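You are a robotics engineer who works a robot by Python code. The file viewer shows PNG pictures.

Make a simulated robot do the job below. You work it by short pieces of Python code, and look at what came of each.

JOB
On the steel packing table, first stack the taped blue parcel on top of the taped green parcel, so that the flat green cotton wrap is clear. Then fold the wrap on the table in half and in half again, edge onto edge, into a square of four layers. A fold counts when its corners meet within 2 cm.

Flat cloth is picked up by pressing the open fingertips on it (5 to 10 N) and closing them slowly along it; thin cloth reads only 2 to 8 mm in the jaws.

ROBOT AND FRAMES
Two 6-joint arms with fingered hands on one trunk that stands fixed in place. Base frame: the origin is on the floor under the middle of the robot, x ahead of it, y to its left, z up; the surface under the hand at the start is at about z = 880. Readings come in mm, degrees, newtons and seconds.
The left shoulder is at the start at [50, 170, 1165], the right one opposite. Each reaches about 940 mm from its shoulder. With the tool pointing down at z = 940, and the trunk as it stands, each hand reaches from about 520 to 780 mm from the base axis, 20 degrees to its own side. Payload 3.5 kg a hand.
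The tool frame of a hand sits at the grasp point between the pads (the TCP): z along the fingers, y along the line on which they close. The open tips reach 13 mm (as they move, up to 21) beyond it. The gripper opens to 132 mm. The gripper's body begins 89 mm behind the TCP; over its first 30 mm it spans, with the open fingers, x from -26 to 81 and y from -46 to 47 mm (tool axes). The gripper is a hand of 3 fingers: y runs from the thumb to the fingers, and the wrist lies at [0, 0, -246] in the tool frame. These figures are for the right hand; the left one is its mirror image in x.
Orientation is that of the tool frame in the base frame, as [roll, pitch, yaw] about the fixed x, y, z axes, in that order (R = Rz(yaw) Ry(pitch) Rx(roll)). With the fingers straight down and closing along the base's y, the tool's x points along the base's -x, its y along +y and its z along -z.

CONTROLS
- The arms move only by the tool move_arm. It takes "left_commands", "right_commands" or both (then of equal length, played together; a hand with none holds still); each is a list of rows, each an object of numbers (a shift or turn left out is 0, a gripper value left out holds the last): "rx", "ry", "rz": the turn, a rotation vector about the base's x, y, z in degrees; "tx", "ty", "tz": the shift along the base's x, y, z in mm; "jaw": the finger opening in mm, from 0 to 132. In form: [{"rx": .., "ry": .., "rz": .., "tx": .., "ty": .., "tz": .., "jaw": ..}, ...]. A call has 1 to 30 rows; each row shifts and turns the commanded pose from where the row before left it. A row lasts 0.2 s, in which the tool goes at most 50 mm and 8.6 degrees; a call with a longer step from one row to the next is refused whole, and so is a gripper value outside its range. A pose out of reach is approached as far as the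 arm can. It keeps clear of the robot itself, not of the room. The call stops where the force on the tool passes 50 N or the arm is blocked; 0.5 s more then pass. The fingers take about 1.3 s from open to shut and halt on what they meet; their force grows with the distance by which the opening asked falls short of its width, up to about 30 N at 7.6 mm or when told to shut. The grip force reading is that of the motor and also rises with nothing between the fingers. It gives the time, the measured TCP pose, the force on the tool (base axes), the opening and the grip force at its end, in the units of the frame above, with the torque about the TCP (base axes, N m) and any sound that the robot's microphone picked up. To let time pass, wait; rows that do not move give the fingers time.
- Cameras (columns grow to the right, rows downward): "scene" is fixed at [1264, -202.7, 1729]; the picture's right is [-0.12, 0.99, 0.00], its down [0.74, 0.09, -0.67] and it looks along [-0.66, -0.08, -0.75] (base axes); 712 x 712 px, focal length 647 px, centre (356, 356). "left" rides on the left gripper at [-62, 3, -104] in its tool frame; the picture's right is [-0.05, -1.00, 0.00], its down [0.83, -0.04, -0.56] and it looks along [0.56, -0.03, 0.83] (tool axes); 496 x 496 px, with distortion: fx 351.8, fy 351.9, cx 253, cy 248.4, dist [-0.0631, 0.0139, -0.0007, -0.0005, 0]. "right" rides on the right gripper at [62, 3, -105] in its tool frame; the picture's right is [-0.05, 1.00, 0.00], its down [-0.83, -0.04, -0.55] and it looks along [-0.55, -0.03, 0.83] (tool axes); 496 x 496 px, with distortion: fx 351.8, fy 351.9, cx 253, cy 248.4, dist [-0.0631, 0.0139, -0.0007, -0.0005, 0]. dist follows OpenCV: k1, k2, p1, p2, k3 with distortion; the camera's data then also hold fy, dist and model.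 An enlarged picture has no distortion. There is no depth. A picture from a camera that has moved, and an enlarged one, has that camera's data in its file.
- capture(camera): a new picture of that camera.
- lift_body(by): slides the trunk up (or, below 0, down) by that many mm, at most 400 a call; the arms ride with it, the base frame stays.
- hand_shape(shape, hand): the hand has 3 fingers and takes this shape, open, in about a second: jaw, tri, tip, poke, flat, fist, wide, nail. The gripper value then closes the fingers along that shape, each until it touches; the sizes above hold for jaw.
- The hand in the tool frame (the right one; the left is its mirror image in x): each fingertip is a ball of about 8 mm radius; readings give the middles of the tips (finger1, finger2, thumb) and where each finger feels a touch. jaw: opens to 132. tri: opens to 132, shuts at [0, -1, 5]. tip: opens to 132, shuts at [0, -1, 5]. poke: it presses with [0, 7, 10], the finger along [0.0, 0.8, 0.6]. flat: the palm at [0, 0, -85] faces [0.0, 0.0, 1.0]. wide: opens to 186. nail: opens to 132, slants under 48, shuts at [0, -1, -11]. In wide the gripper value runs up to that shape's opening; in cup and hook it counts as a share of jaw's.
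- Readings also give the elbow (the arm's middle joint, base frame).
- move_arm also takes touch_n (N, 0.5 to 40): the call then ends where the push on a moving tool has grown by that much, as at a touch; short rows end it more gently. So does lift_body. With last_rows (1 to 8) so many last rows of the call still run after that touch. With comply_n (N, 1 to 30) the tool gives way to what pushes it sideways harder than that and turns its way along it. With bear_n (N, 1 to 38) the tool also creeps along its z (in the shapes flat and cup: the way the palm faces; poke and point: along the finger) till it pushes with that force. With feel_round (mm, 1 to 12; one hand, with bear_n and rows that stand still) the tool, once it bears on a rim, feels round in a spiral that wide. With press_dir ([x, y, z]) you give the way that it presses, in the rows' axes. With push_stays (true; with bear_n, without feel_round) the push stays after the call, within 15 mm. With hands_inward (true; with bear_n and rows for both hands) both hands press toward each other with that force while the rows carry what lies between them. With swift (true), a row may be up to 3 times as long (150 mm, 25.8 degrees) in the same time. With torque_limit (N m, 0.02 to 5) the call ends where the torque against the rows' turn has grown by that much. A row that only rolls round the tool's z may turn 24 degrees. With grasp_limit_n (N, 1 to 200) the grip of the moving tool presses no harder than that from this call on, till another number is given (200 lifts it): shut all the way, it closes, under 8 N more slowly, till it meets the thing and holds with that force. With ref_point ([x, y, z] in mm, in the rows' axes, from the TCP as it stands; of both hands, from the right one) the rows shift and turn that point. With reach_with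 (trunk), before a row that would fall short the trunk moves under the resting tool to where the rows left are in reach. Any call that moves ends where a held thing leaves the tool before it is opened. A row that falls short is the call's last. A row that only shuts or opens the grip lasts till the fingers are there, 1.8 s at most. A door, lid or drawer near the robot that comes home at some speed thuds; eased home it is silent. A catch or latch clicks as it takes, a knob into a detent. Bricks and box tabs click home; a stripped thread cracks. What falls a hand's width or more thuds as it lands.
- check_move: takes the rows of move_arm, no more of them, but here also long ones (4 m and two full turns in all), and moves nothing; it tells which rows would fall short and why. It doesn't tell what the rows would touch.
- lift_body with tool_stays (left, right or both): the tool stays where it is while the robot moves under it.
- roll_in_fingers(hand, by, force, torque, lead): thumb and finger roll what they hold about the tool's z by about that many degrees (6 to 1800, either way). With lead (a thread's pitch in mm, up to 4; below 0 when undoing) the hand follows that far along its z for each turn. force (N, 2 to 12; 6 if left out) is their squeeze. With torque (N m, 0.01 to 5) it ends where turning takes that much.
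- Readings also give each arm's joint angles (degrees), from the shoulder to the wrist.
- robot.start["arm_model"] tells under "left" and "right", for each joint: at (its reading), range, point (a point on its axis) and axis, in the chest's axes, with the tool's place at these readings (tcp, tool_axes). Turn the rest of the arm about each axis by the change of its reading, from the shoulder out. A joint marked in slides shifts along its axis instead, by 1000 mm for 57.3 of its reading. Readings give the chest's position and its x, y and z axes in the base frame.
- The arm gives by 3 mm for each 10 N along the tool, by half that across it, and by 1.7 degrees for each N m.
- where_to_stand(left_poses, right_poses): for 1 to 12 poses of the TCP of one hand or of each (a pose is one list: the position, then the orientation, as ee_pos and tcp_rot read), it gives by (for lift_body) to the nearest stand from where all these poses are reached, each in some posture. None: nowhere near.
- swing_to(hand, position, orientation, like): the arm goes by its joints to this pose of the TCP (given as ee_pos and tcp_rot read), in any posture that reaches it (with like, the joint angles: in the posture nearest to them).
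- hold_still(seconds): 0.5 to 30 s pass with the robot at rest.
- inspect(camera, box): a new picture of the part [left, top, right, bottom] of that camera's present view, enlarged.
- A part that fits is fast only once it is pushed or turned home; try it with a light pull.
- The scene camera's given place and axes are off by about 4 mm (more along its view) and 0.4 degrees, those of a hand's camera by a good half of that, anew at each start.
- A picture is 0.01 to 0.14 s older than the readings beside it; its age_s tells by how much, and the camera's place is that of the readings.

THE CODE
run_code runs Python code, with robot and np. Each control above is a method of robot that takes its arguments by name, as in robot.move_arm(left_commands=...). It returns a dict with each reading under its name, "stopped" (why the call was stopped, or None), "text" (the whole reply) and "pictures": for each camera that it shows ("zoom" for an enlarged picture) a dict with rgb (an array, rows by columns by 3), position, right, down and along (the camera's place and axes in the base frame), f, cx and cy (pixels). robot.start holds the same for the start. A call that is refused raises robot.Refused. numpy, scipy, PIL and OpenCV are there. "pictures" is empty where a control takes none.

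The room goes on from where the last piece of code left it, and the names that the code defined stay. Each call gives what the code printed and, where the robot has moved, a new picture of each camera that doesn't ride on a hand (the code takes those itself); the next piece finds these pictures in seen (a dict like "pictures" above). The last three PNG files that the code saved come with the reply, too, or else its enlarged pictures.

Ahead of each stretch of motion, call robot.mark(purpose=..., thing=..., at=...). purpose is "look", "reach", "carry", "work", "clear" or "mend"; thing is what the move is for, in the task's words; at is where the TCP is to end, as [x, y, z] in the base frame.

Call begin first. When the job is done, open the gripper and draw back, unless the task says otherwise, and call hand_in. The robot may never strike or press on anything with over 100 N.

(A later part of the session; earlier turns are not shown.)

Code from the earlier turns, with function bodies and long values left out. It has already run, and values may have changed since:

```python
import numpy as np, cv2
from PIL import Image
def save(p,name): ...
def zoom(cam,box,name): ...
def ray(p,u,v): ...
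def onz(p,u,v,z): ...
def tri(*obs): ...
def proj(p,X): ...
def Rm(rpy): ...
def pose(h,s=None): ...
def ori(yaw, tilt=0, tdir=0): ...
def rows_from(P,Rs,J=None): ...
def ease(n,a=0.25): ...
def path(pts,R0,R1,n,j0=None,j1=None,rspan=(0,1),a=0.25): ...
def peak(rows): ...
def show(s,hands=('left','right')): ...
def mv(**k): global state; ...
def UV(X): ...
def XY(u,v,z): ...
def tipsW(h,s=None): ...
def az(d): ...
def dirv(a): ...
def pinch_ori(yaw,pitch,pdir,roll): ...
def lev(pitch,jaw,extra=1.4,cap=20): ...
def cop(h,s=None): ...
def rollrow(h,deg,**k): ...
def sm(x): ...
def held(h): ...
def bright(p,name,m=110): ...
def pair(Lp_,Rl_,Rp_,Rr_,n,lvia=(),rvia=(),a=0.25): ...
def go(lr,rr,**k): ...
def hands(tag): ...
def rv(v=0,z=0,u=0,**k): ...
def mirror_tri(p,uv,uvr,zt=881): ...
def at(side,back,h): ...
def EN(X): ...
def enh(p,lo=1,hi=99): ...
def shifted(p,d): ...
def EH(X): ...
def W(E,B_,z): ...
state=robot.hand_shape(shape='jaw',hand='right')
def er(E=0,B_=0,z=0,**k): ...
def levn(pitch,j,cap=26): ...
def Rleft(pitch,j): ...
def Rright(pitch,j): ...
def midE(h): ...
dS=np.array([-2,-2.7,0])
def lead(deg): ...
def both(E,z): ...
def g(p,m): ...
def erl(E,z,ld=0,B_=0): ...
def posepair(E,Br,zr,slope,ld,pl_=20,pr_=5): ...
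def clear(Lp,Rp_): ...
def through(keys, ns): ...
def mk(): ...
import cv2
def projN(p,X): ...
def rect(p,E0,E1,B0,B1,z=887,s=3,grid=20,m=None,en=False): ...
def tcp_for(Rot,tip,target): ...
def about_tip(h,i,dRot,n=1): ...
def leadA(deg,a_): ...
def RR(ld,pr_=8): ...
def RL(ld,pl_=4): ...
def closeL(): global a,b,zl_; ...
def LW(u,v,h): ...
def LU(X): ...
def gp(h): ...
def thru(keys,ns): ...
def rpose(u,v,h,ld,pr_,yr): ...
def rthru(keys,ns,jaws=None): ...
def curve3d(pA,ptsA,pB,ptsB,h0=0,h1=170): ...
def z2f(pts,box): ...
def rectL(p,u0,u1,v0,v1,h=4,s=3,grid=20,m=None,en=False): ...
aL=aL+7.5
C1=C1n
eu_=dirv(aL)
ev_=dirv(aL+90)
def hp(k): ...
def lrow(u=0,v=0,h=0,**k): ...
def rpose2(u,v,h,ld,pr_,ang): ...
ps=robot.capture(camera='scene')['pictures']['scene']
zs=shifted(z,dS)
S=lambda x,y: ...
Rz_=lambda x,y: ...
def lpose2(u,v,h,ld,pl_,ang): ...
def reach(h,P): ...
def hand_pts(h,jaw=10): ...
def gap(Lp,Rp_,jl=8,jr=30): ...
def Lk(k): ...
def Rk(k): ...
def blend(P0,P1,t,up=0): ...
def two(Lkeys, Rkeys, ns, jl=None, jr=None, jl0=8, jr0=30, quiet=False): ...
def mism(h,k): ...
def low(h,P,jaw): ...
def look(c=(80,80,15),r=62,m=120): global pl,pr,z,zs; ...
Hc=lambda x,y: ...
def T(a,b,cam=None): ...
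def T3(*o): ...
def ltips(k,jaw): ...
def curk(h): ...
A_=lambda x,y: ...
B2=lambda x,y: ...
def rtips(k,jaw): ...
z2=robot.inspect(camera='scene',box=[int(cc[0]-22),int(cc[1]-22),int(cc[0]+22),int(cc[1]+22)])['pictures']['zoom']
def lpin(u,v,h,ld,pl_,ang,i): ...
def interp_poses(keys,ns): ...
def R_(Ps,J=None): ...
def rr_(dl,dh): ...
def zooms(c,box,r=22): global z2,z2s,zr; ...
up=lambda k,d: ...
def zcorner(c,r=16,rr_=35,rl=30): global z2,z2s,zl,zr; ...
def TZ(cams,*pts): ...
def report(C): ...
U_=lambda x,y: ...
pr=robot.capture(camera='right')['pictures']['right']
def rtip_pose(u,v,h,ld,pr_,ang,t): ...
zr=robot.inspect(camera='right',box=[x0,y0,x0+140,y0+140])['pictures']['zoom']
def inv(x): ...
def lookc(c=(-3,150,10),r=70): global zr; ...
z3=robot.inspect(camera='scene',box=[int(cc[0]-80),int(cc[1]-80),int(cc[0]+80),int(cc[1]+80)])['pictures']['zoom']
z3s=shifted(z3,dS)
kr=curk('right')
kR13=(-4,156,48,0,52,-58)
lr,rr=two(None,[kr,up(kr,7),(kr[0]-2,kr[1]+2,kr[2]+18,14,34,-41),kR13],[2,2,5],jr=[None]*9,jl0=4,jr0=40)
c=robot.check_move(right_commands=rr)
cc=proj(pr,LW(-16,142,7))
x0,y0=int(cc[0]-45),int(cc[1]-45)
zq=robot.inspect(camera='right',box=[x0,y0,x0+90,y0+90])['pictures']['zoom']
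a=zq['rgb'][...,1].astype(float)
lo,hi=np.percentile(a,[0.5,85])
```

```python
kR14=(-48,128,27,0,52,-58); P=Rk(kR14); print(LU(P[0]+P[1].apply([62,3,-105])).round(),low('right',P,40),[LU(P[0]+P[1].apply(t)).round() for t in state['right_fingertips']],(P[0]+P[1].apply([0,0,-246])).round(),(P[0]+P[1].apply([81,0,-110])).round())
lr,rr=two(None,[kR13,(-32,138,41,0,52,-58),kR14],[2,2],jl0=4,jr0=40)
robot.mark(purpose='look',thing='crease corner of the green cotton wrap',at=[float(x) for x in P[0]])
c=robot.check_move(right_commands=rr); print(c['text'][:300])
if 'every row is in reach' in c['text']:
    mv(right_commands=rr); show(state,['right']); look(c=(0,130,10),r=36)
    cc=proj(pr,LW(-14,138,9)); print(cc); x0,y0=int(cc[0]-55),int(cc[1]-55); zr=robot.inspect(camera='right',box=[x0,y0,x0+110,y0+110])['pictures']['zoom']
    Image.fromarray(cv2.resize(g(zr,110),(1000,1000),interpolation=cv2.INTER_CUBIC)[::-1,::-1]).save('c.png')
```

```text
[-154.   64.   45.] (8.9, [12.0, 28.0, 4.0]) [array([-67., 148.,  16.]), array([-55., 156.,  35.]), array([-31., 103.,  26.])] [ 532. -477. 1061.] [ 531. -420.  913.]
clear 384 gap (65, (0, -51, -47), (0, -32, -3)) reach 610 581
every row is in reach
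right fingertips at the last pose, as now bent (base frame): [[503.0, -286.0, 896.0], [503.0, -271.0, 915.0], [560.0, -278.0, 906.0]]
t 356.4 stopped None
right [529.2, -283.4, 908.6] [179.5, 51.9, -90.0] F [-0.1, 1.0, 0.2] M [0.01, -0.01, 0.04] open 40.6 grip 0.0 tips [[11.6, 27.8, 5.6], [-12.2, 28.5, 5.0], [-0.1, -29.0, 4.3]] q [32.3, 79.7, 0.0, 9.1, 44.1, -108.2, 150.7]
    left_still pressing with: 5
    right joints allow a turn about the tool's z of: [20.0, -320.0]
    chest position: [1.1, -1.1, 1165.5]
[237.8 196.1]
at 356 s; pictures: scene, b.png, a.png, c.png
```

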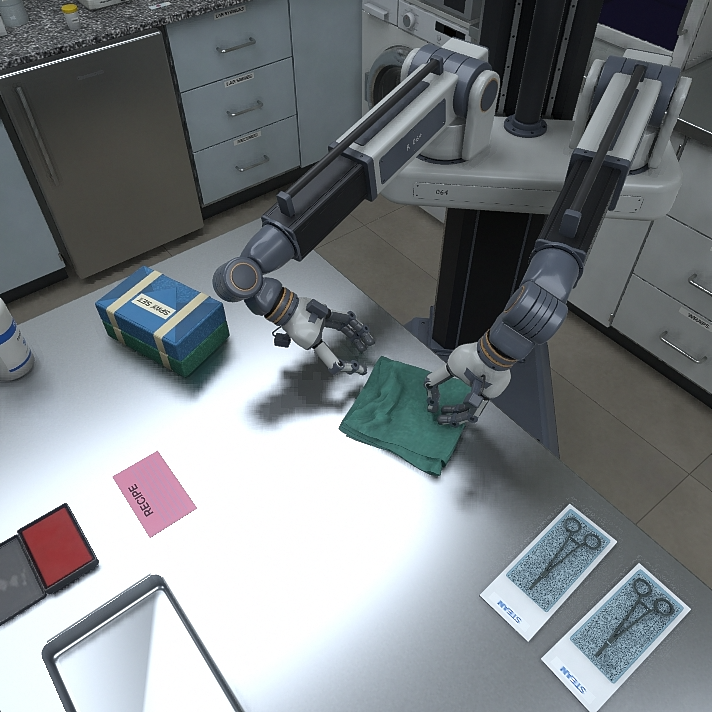

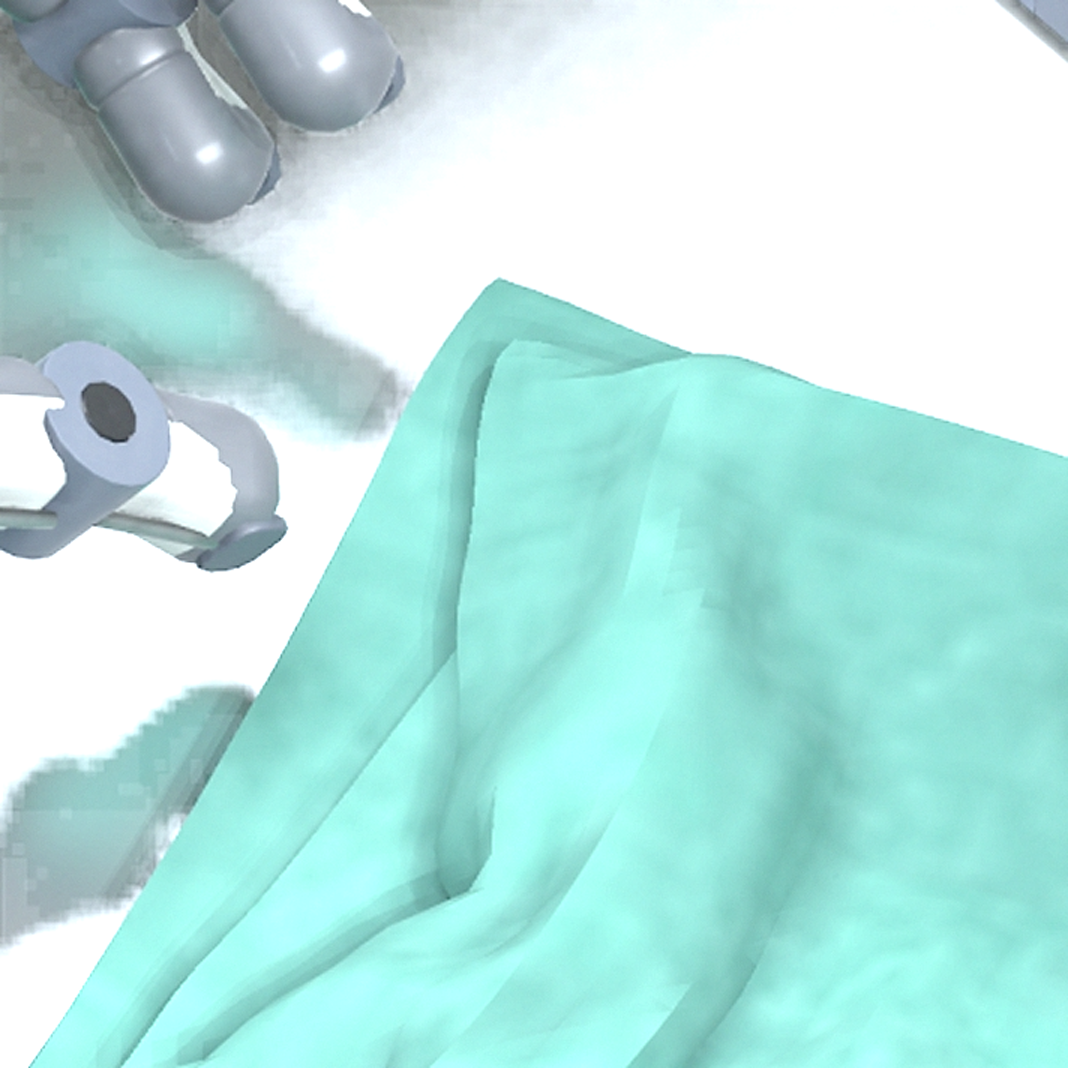

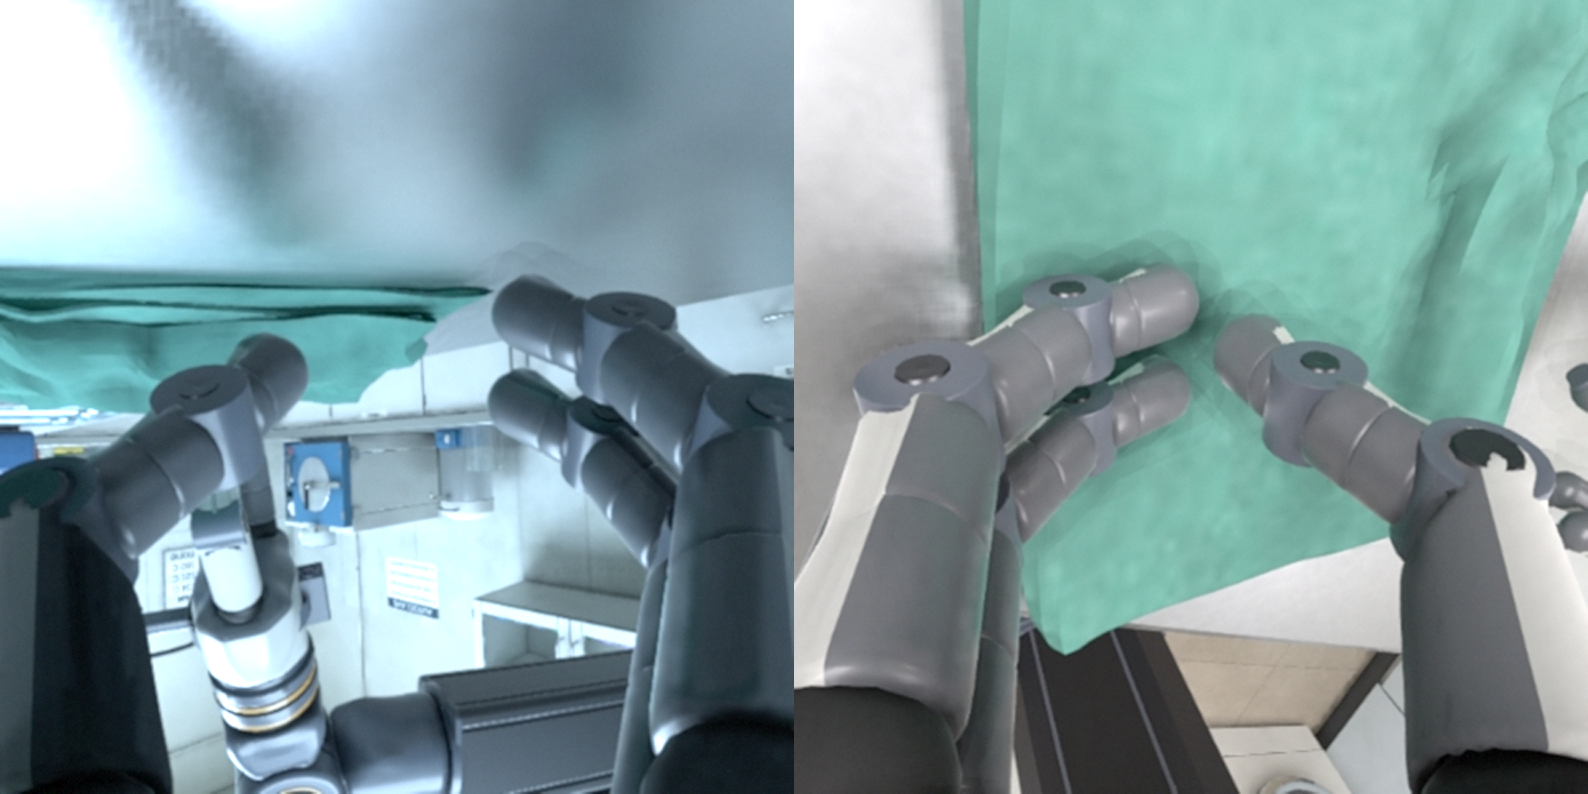

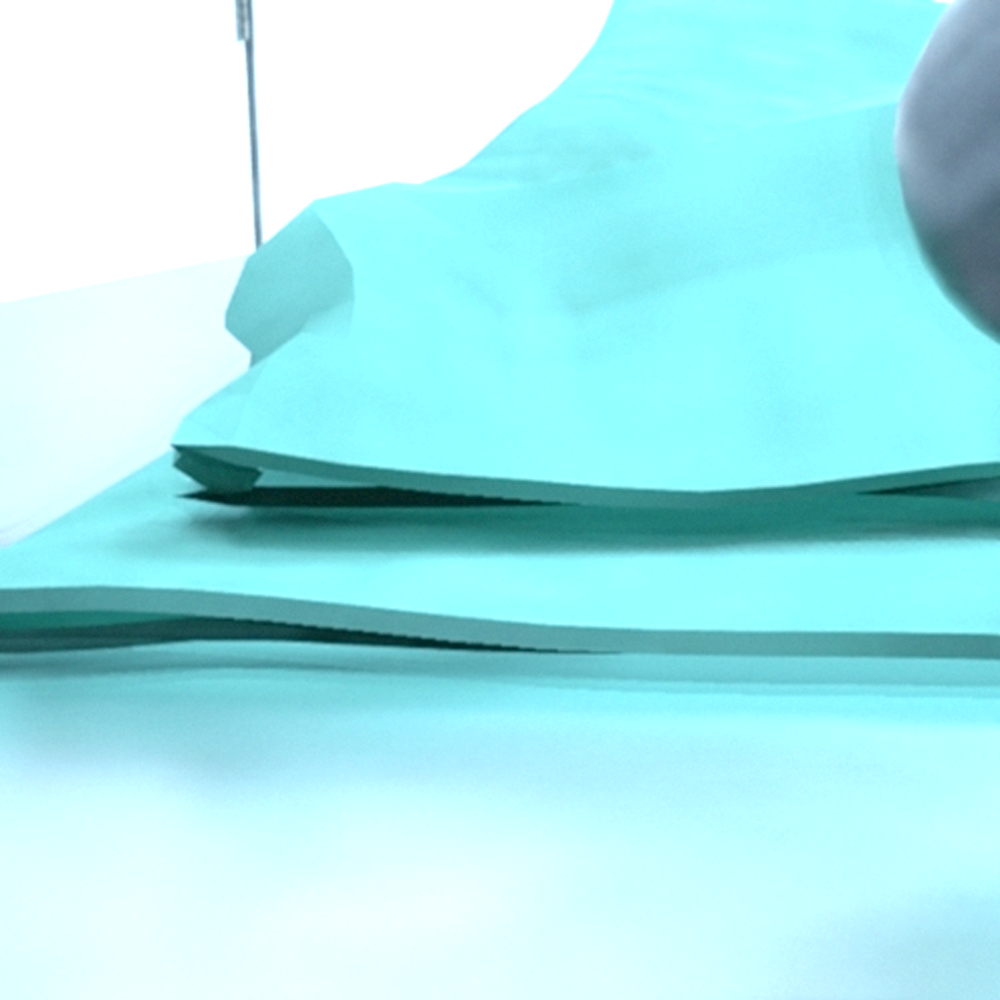

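```python
def zoomside(c,r,name,m=None):
    cc=proj(pr,LW(*c)); x0,y0=int(cc[0]-r),int(cc[1]-r); zq=robot.inspect(camera='right',box=[x0,y0,x0+2*r,y0+2*r])['pictures']['zoom']
    a=zq['rgb'][...,1].astype(float); lo,hi=np.percentile(a,0.3),(m or np.percentile(a,60))
    Image.fromarray(cv2.resize((np.clip((a-lo)/(hi-lo),0,1)**0.7*255).astype(np.uint8),(1000,1000),interpolation=cv2.INTER_CUBIC)[::-1,::-1]).save(name); return zq
zqa=zoomside((-20,146,10),25,'a.png',125); zqb=zoomside((-8,118,9),45,'b.png',135)
X,e=tri((zs,*S(516,340)),(zr,*U_(173,445))); print('corner',LU(X).round(1),e)
print('cR',T((499,278),(490,291)))
print('cross',LU(tri((zs,*S(456,652)),(pr,*Hc(250,317)))[0]).round(1))
```

```text
corner [-20.6 152.2  11.8] [0.3, 0.3]
cR (array([-31.4, 163.8,   4.5]), [0.1, 0.1])
cross [  2.2 107.6  10.2]
at 356 s; pictures: a.png, b.png
```

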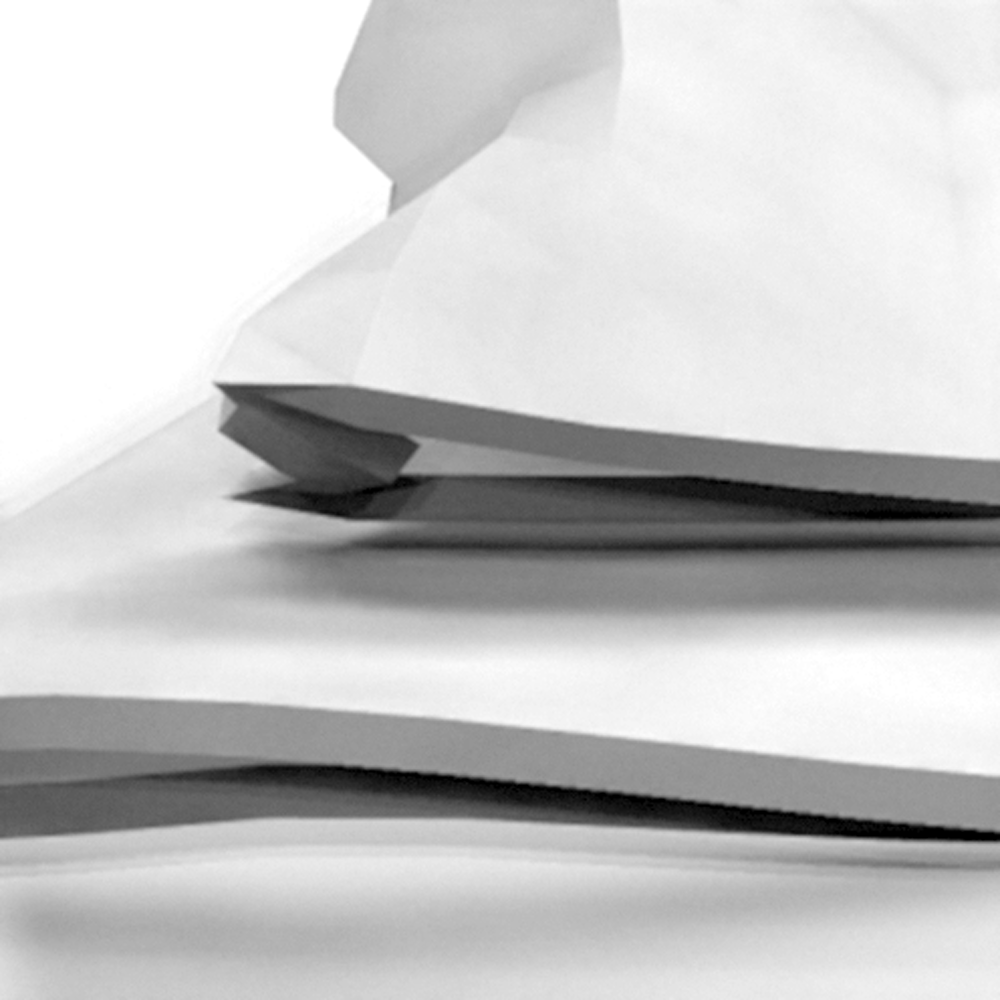

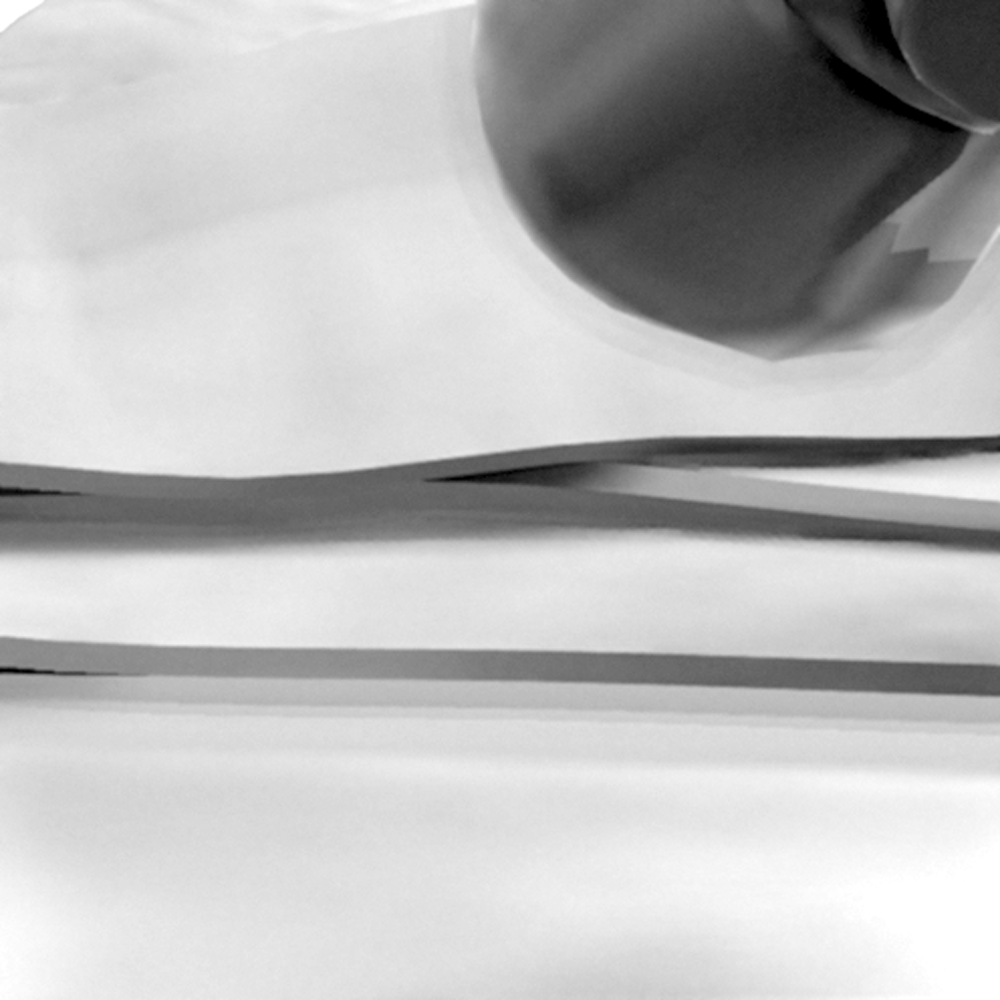

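```python
Image.fromarray(rectL(zs,-45,65,60,180,h=8,m=120,s=7,grid=10)).save('a.png')
tR=lambda j,i:np.array([[12,j/2+8,5.2],[-12,j/2+8,5.2]][i])
import itertools
res=[]
for (ld,pl_,ang,i) in ((-22,18,13,1),(-15,18,13,1),(-25,18,0,1),(-25,18,25,1),(-25,-12,13,0),(-28,22,13,1),(-25,25,-10,1)):
    Lp=lpin(4,81,11,ld,pl_,ang,i); row=[]
    best1=max((min(gap(Lp,rtip_pose(-11,140,12,*o,tR(6,0)),3,6)[0],clear(Lp,rtip_pose(-11,140,12,*o,tR(6,0)))-100),o) for o in itertools.product((20,28),(12,20),(-10,13,30,45)))
    best2=max((min(gap(Lp,rtip_pose(11,17,12,*o,tR(6,1)),3,6)[0],clear(Lp,rtip_pose(11,17,12,*o,tR(6,1)))-100),o) for o in itertools.product((20,28),(-8,-14),(-30,-10,13,30,50)))
    print((ld,pl_,ang,i),reach('left',Lp),low('left',Lp,3),[LU(Lp[0]+Lp[1].apply(t)).round().tolist() for t in state['left_fingertips']],best1,best2)
```

```text
(-22, 18, 13, 1) 609 (4.8, [12.0, 10.0, 4.0]) [[12.0, 60.0, 19.0], [4.0, 81.0, 11.0], [-11.0, 66.0, 24.0]] (-5, (28, 12, -10)) (19, (28, -8, 30))
(-15, 18, 13, 1) 617 (4.8, [12.0, 10.0, 4.0]) [[11.0, 60.0, 19.0], [4.0, 81.0, 11.0], [-12.0, 66.0, 21.0]] (-11, (28, 12, -10)) (17, (28, -8, 13))
(-25, 18, 0, 1) 626 (4.6, [12.0, 15.0, -3.0]) [[8.0, 58.0, 19.0], [4.0, 81.0, 11.0], [-13.0, 70.0, 24.0]] (3, (28, 12, -10)) (17, (28, -8, 13))
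(-25, 18, 25, 1) 593 (4.6, [12.0, 15.0, -3.0]) [[17.0, 62.0, 19.0], [4.0, 81.0, 11.0], [-7.0, 64.0, 24.0]] (-9, (28, 12, -10)) (22, (28, -8, 30))
(-25, -12, 13, 0) 710 (3.6, [-12.0, 15.0, -3.0]) [[4.0, 81.0, 11.0], [0.0, 105.0, 14.0], [-16.0, 88.0, 22.0]] (8, (28, 12, -10)) (5, (28, -14, 50))
(-28, 22, 13, 1) 589 (4.0, [12.0, 15.0, -3.0]) [[14.0, 61.0, 20.0], [4.0, 81.0, 11.0], [-9.0, 67.0, 26.0]] (-7, (28, 12, 30)) (20, (28, -8, 30))
(-25, 25, -10, 1) 615 (4.3, [12.0, 15.0, -3.0]) [[5.0, 59.0, 21.0], [4.0, 81.0, 11.0], [-14.0, 73.0, 26.0]] (0, (28, 12, 13)) (20, (28, -8, 30))
at 356 s; pictures: a.png
```

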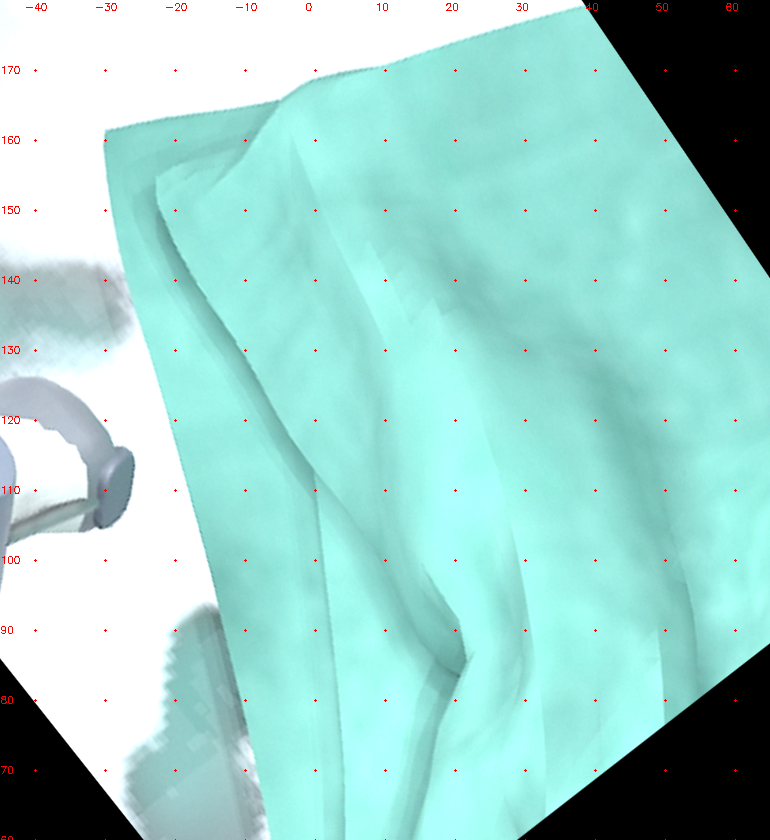

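```python
import inspect as _i
print(curk('left'),curk('right'))
look((50,80,10),62)
```

```text
(np.float64(120.2), np.float64(109.6), np.float64(19.8), np.float64(-23.7), np.float64(7.9), np.float64(14.8)) (np.float64(-48.6), np.float64(128.1), np.float64(26.3), np.float64(-0.3), np.float64(51.9), np.float64(-58.4))
at 356 s; pictures: b.png, a.png
```

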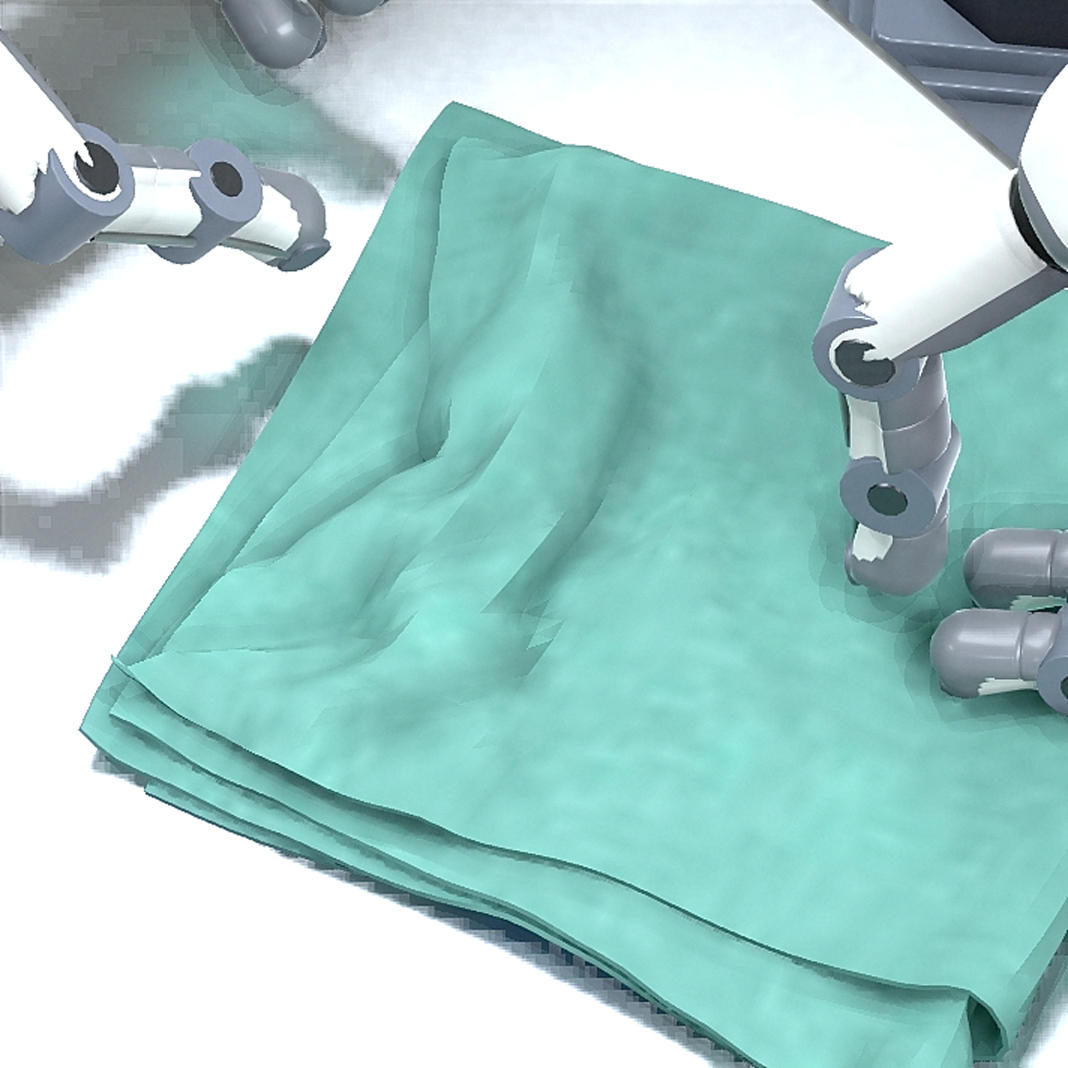

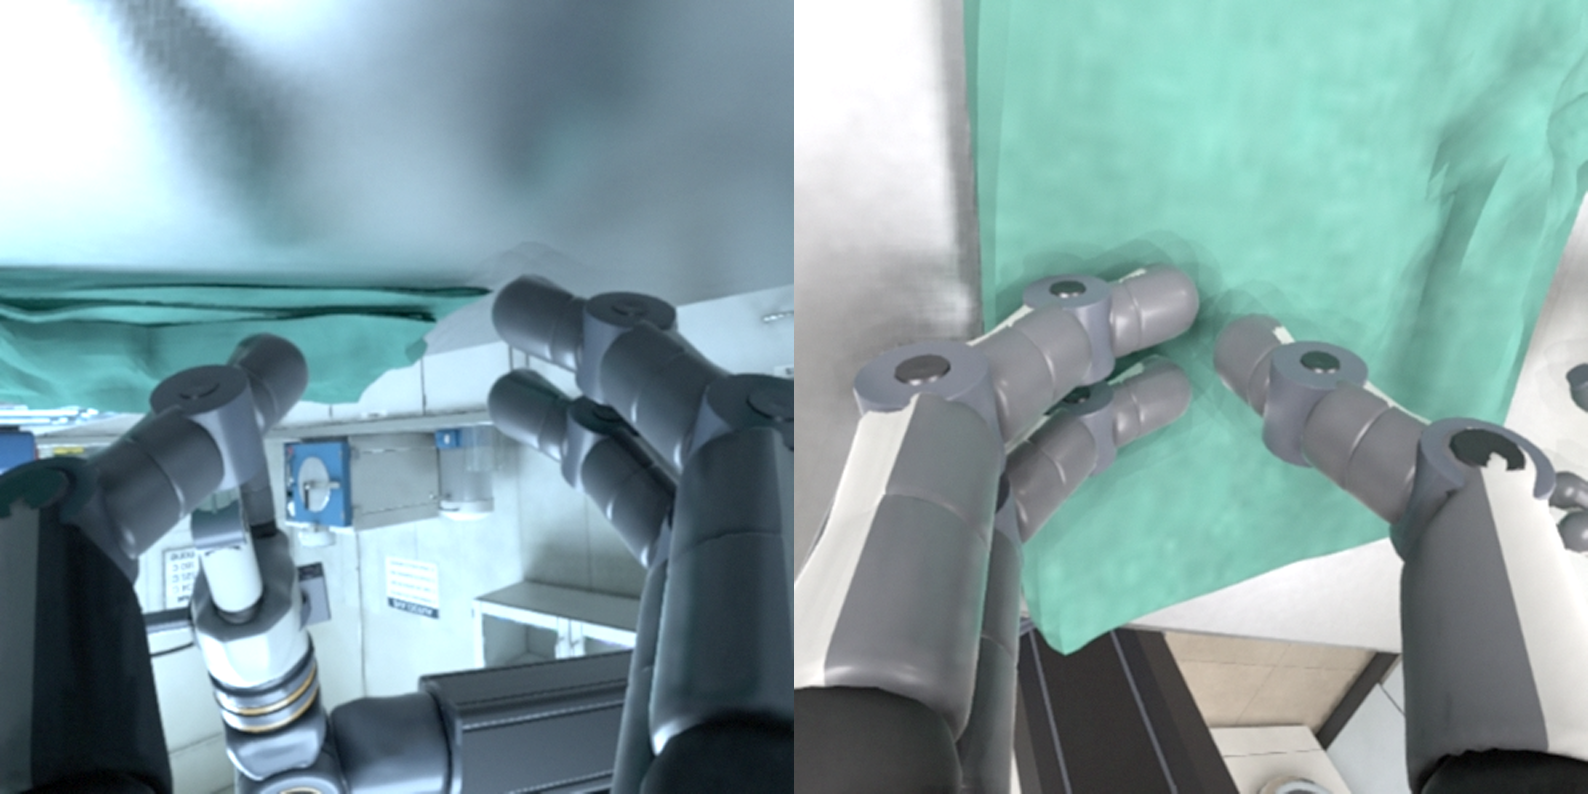

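```python
cc=proj(shifted(ps,dS),LW(70,90,10)); r=75
zf=robot.inspect(camera='scene',box=[int(cc[0]-r),int(cc[1]-r),int(cc[0]+r),int(cc[1]+r)])['pictures']['zoom']; zfs=shifted(zf,dS)
Image.fromarray(rectL(zfs,-50,210,-30,230,h=10,s=4,m=120)).save('a.png')
Image.fromarray(rectL(zs,-50,70,-30,190,h=10,s=6,m=110)).save('b.png')
print(C1,eu_,ev_,aL, state['left_fingertips'],state['right_fingertips'])
print(robot.capture(camera='scene')['pictures']['scene']['rgb'].shape)
Image.fromarray(robot.capture(camera='scene')['pictures']['scene']['rgb']).save('c.png')
```

```text
[ 662.9 -306.   883. ] [0.5 0.9 0. ] [-0.9  0.5  0. ] 58.74574238754984 [[-11.8, 10.3, 4.4], [12.3, 10.3, 5.6], [0.0, -10.8, 4.3]] [[11.6, 27.8, 5.6], [-12.2, 28.5, 5.0], [-0.1, -29.0, 4.3]]
(712, 712, 3)
at 356 s; pictures: a.png, b.png, c.png
```

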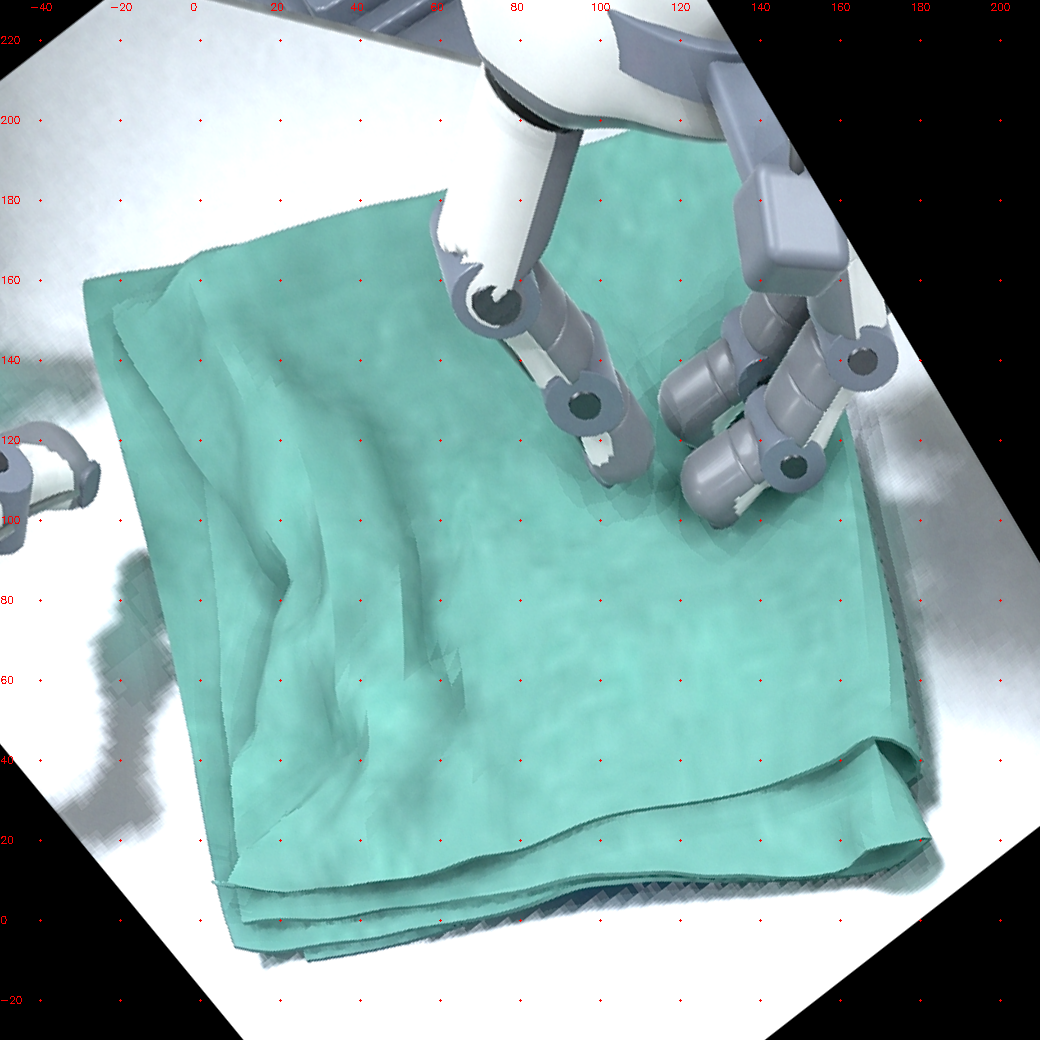

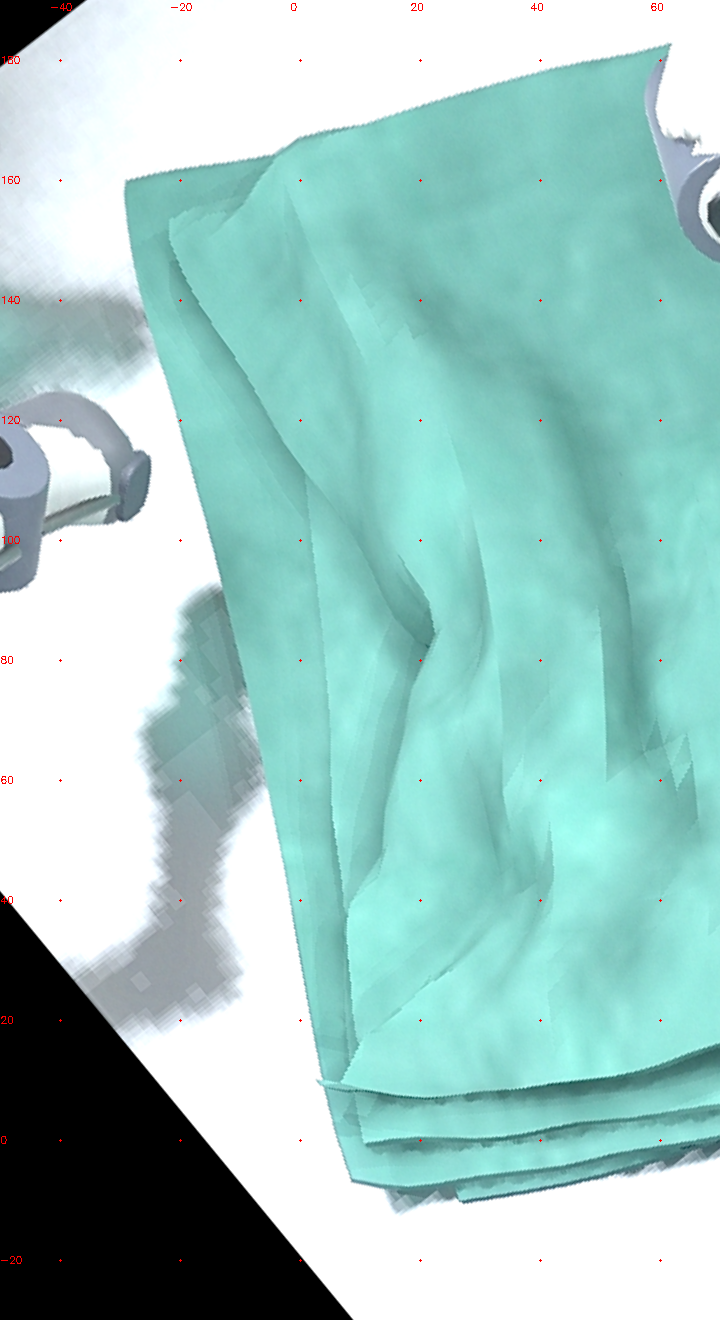

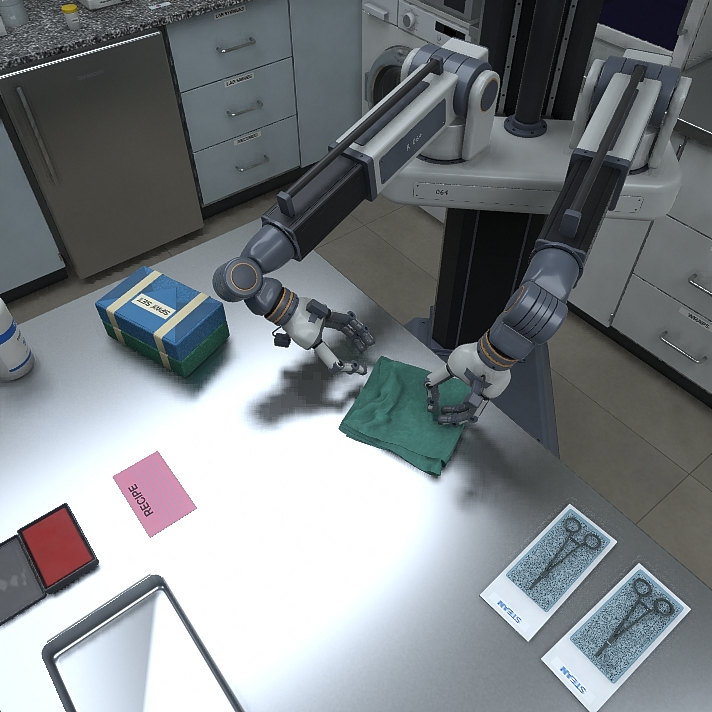

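```python
zq=zoomside((-15,145,8),60,'a.png')
zq2=zoomside((0,105,10),90,'c.png')
im,cams=zcorner((-12,148,10),r=16,rr_=50,rl=30)
Image.fromarray(cv2.resize(g(z2,110),(1000,1000),interpolation=cv2.INTER_CUBIC)).save('b.png')
print(LU(pr['position']))
```

```text
[-152.4   64.8   44.9]
at 356 s; pictures: a.png, c.png, b.png
```

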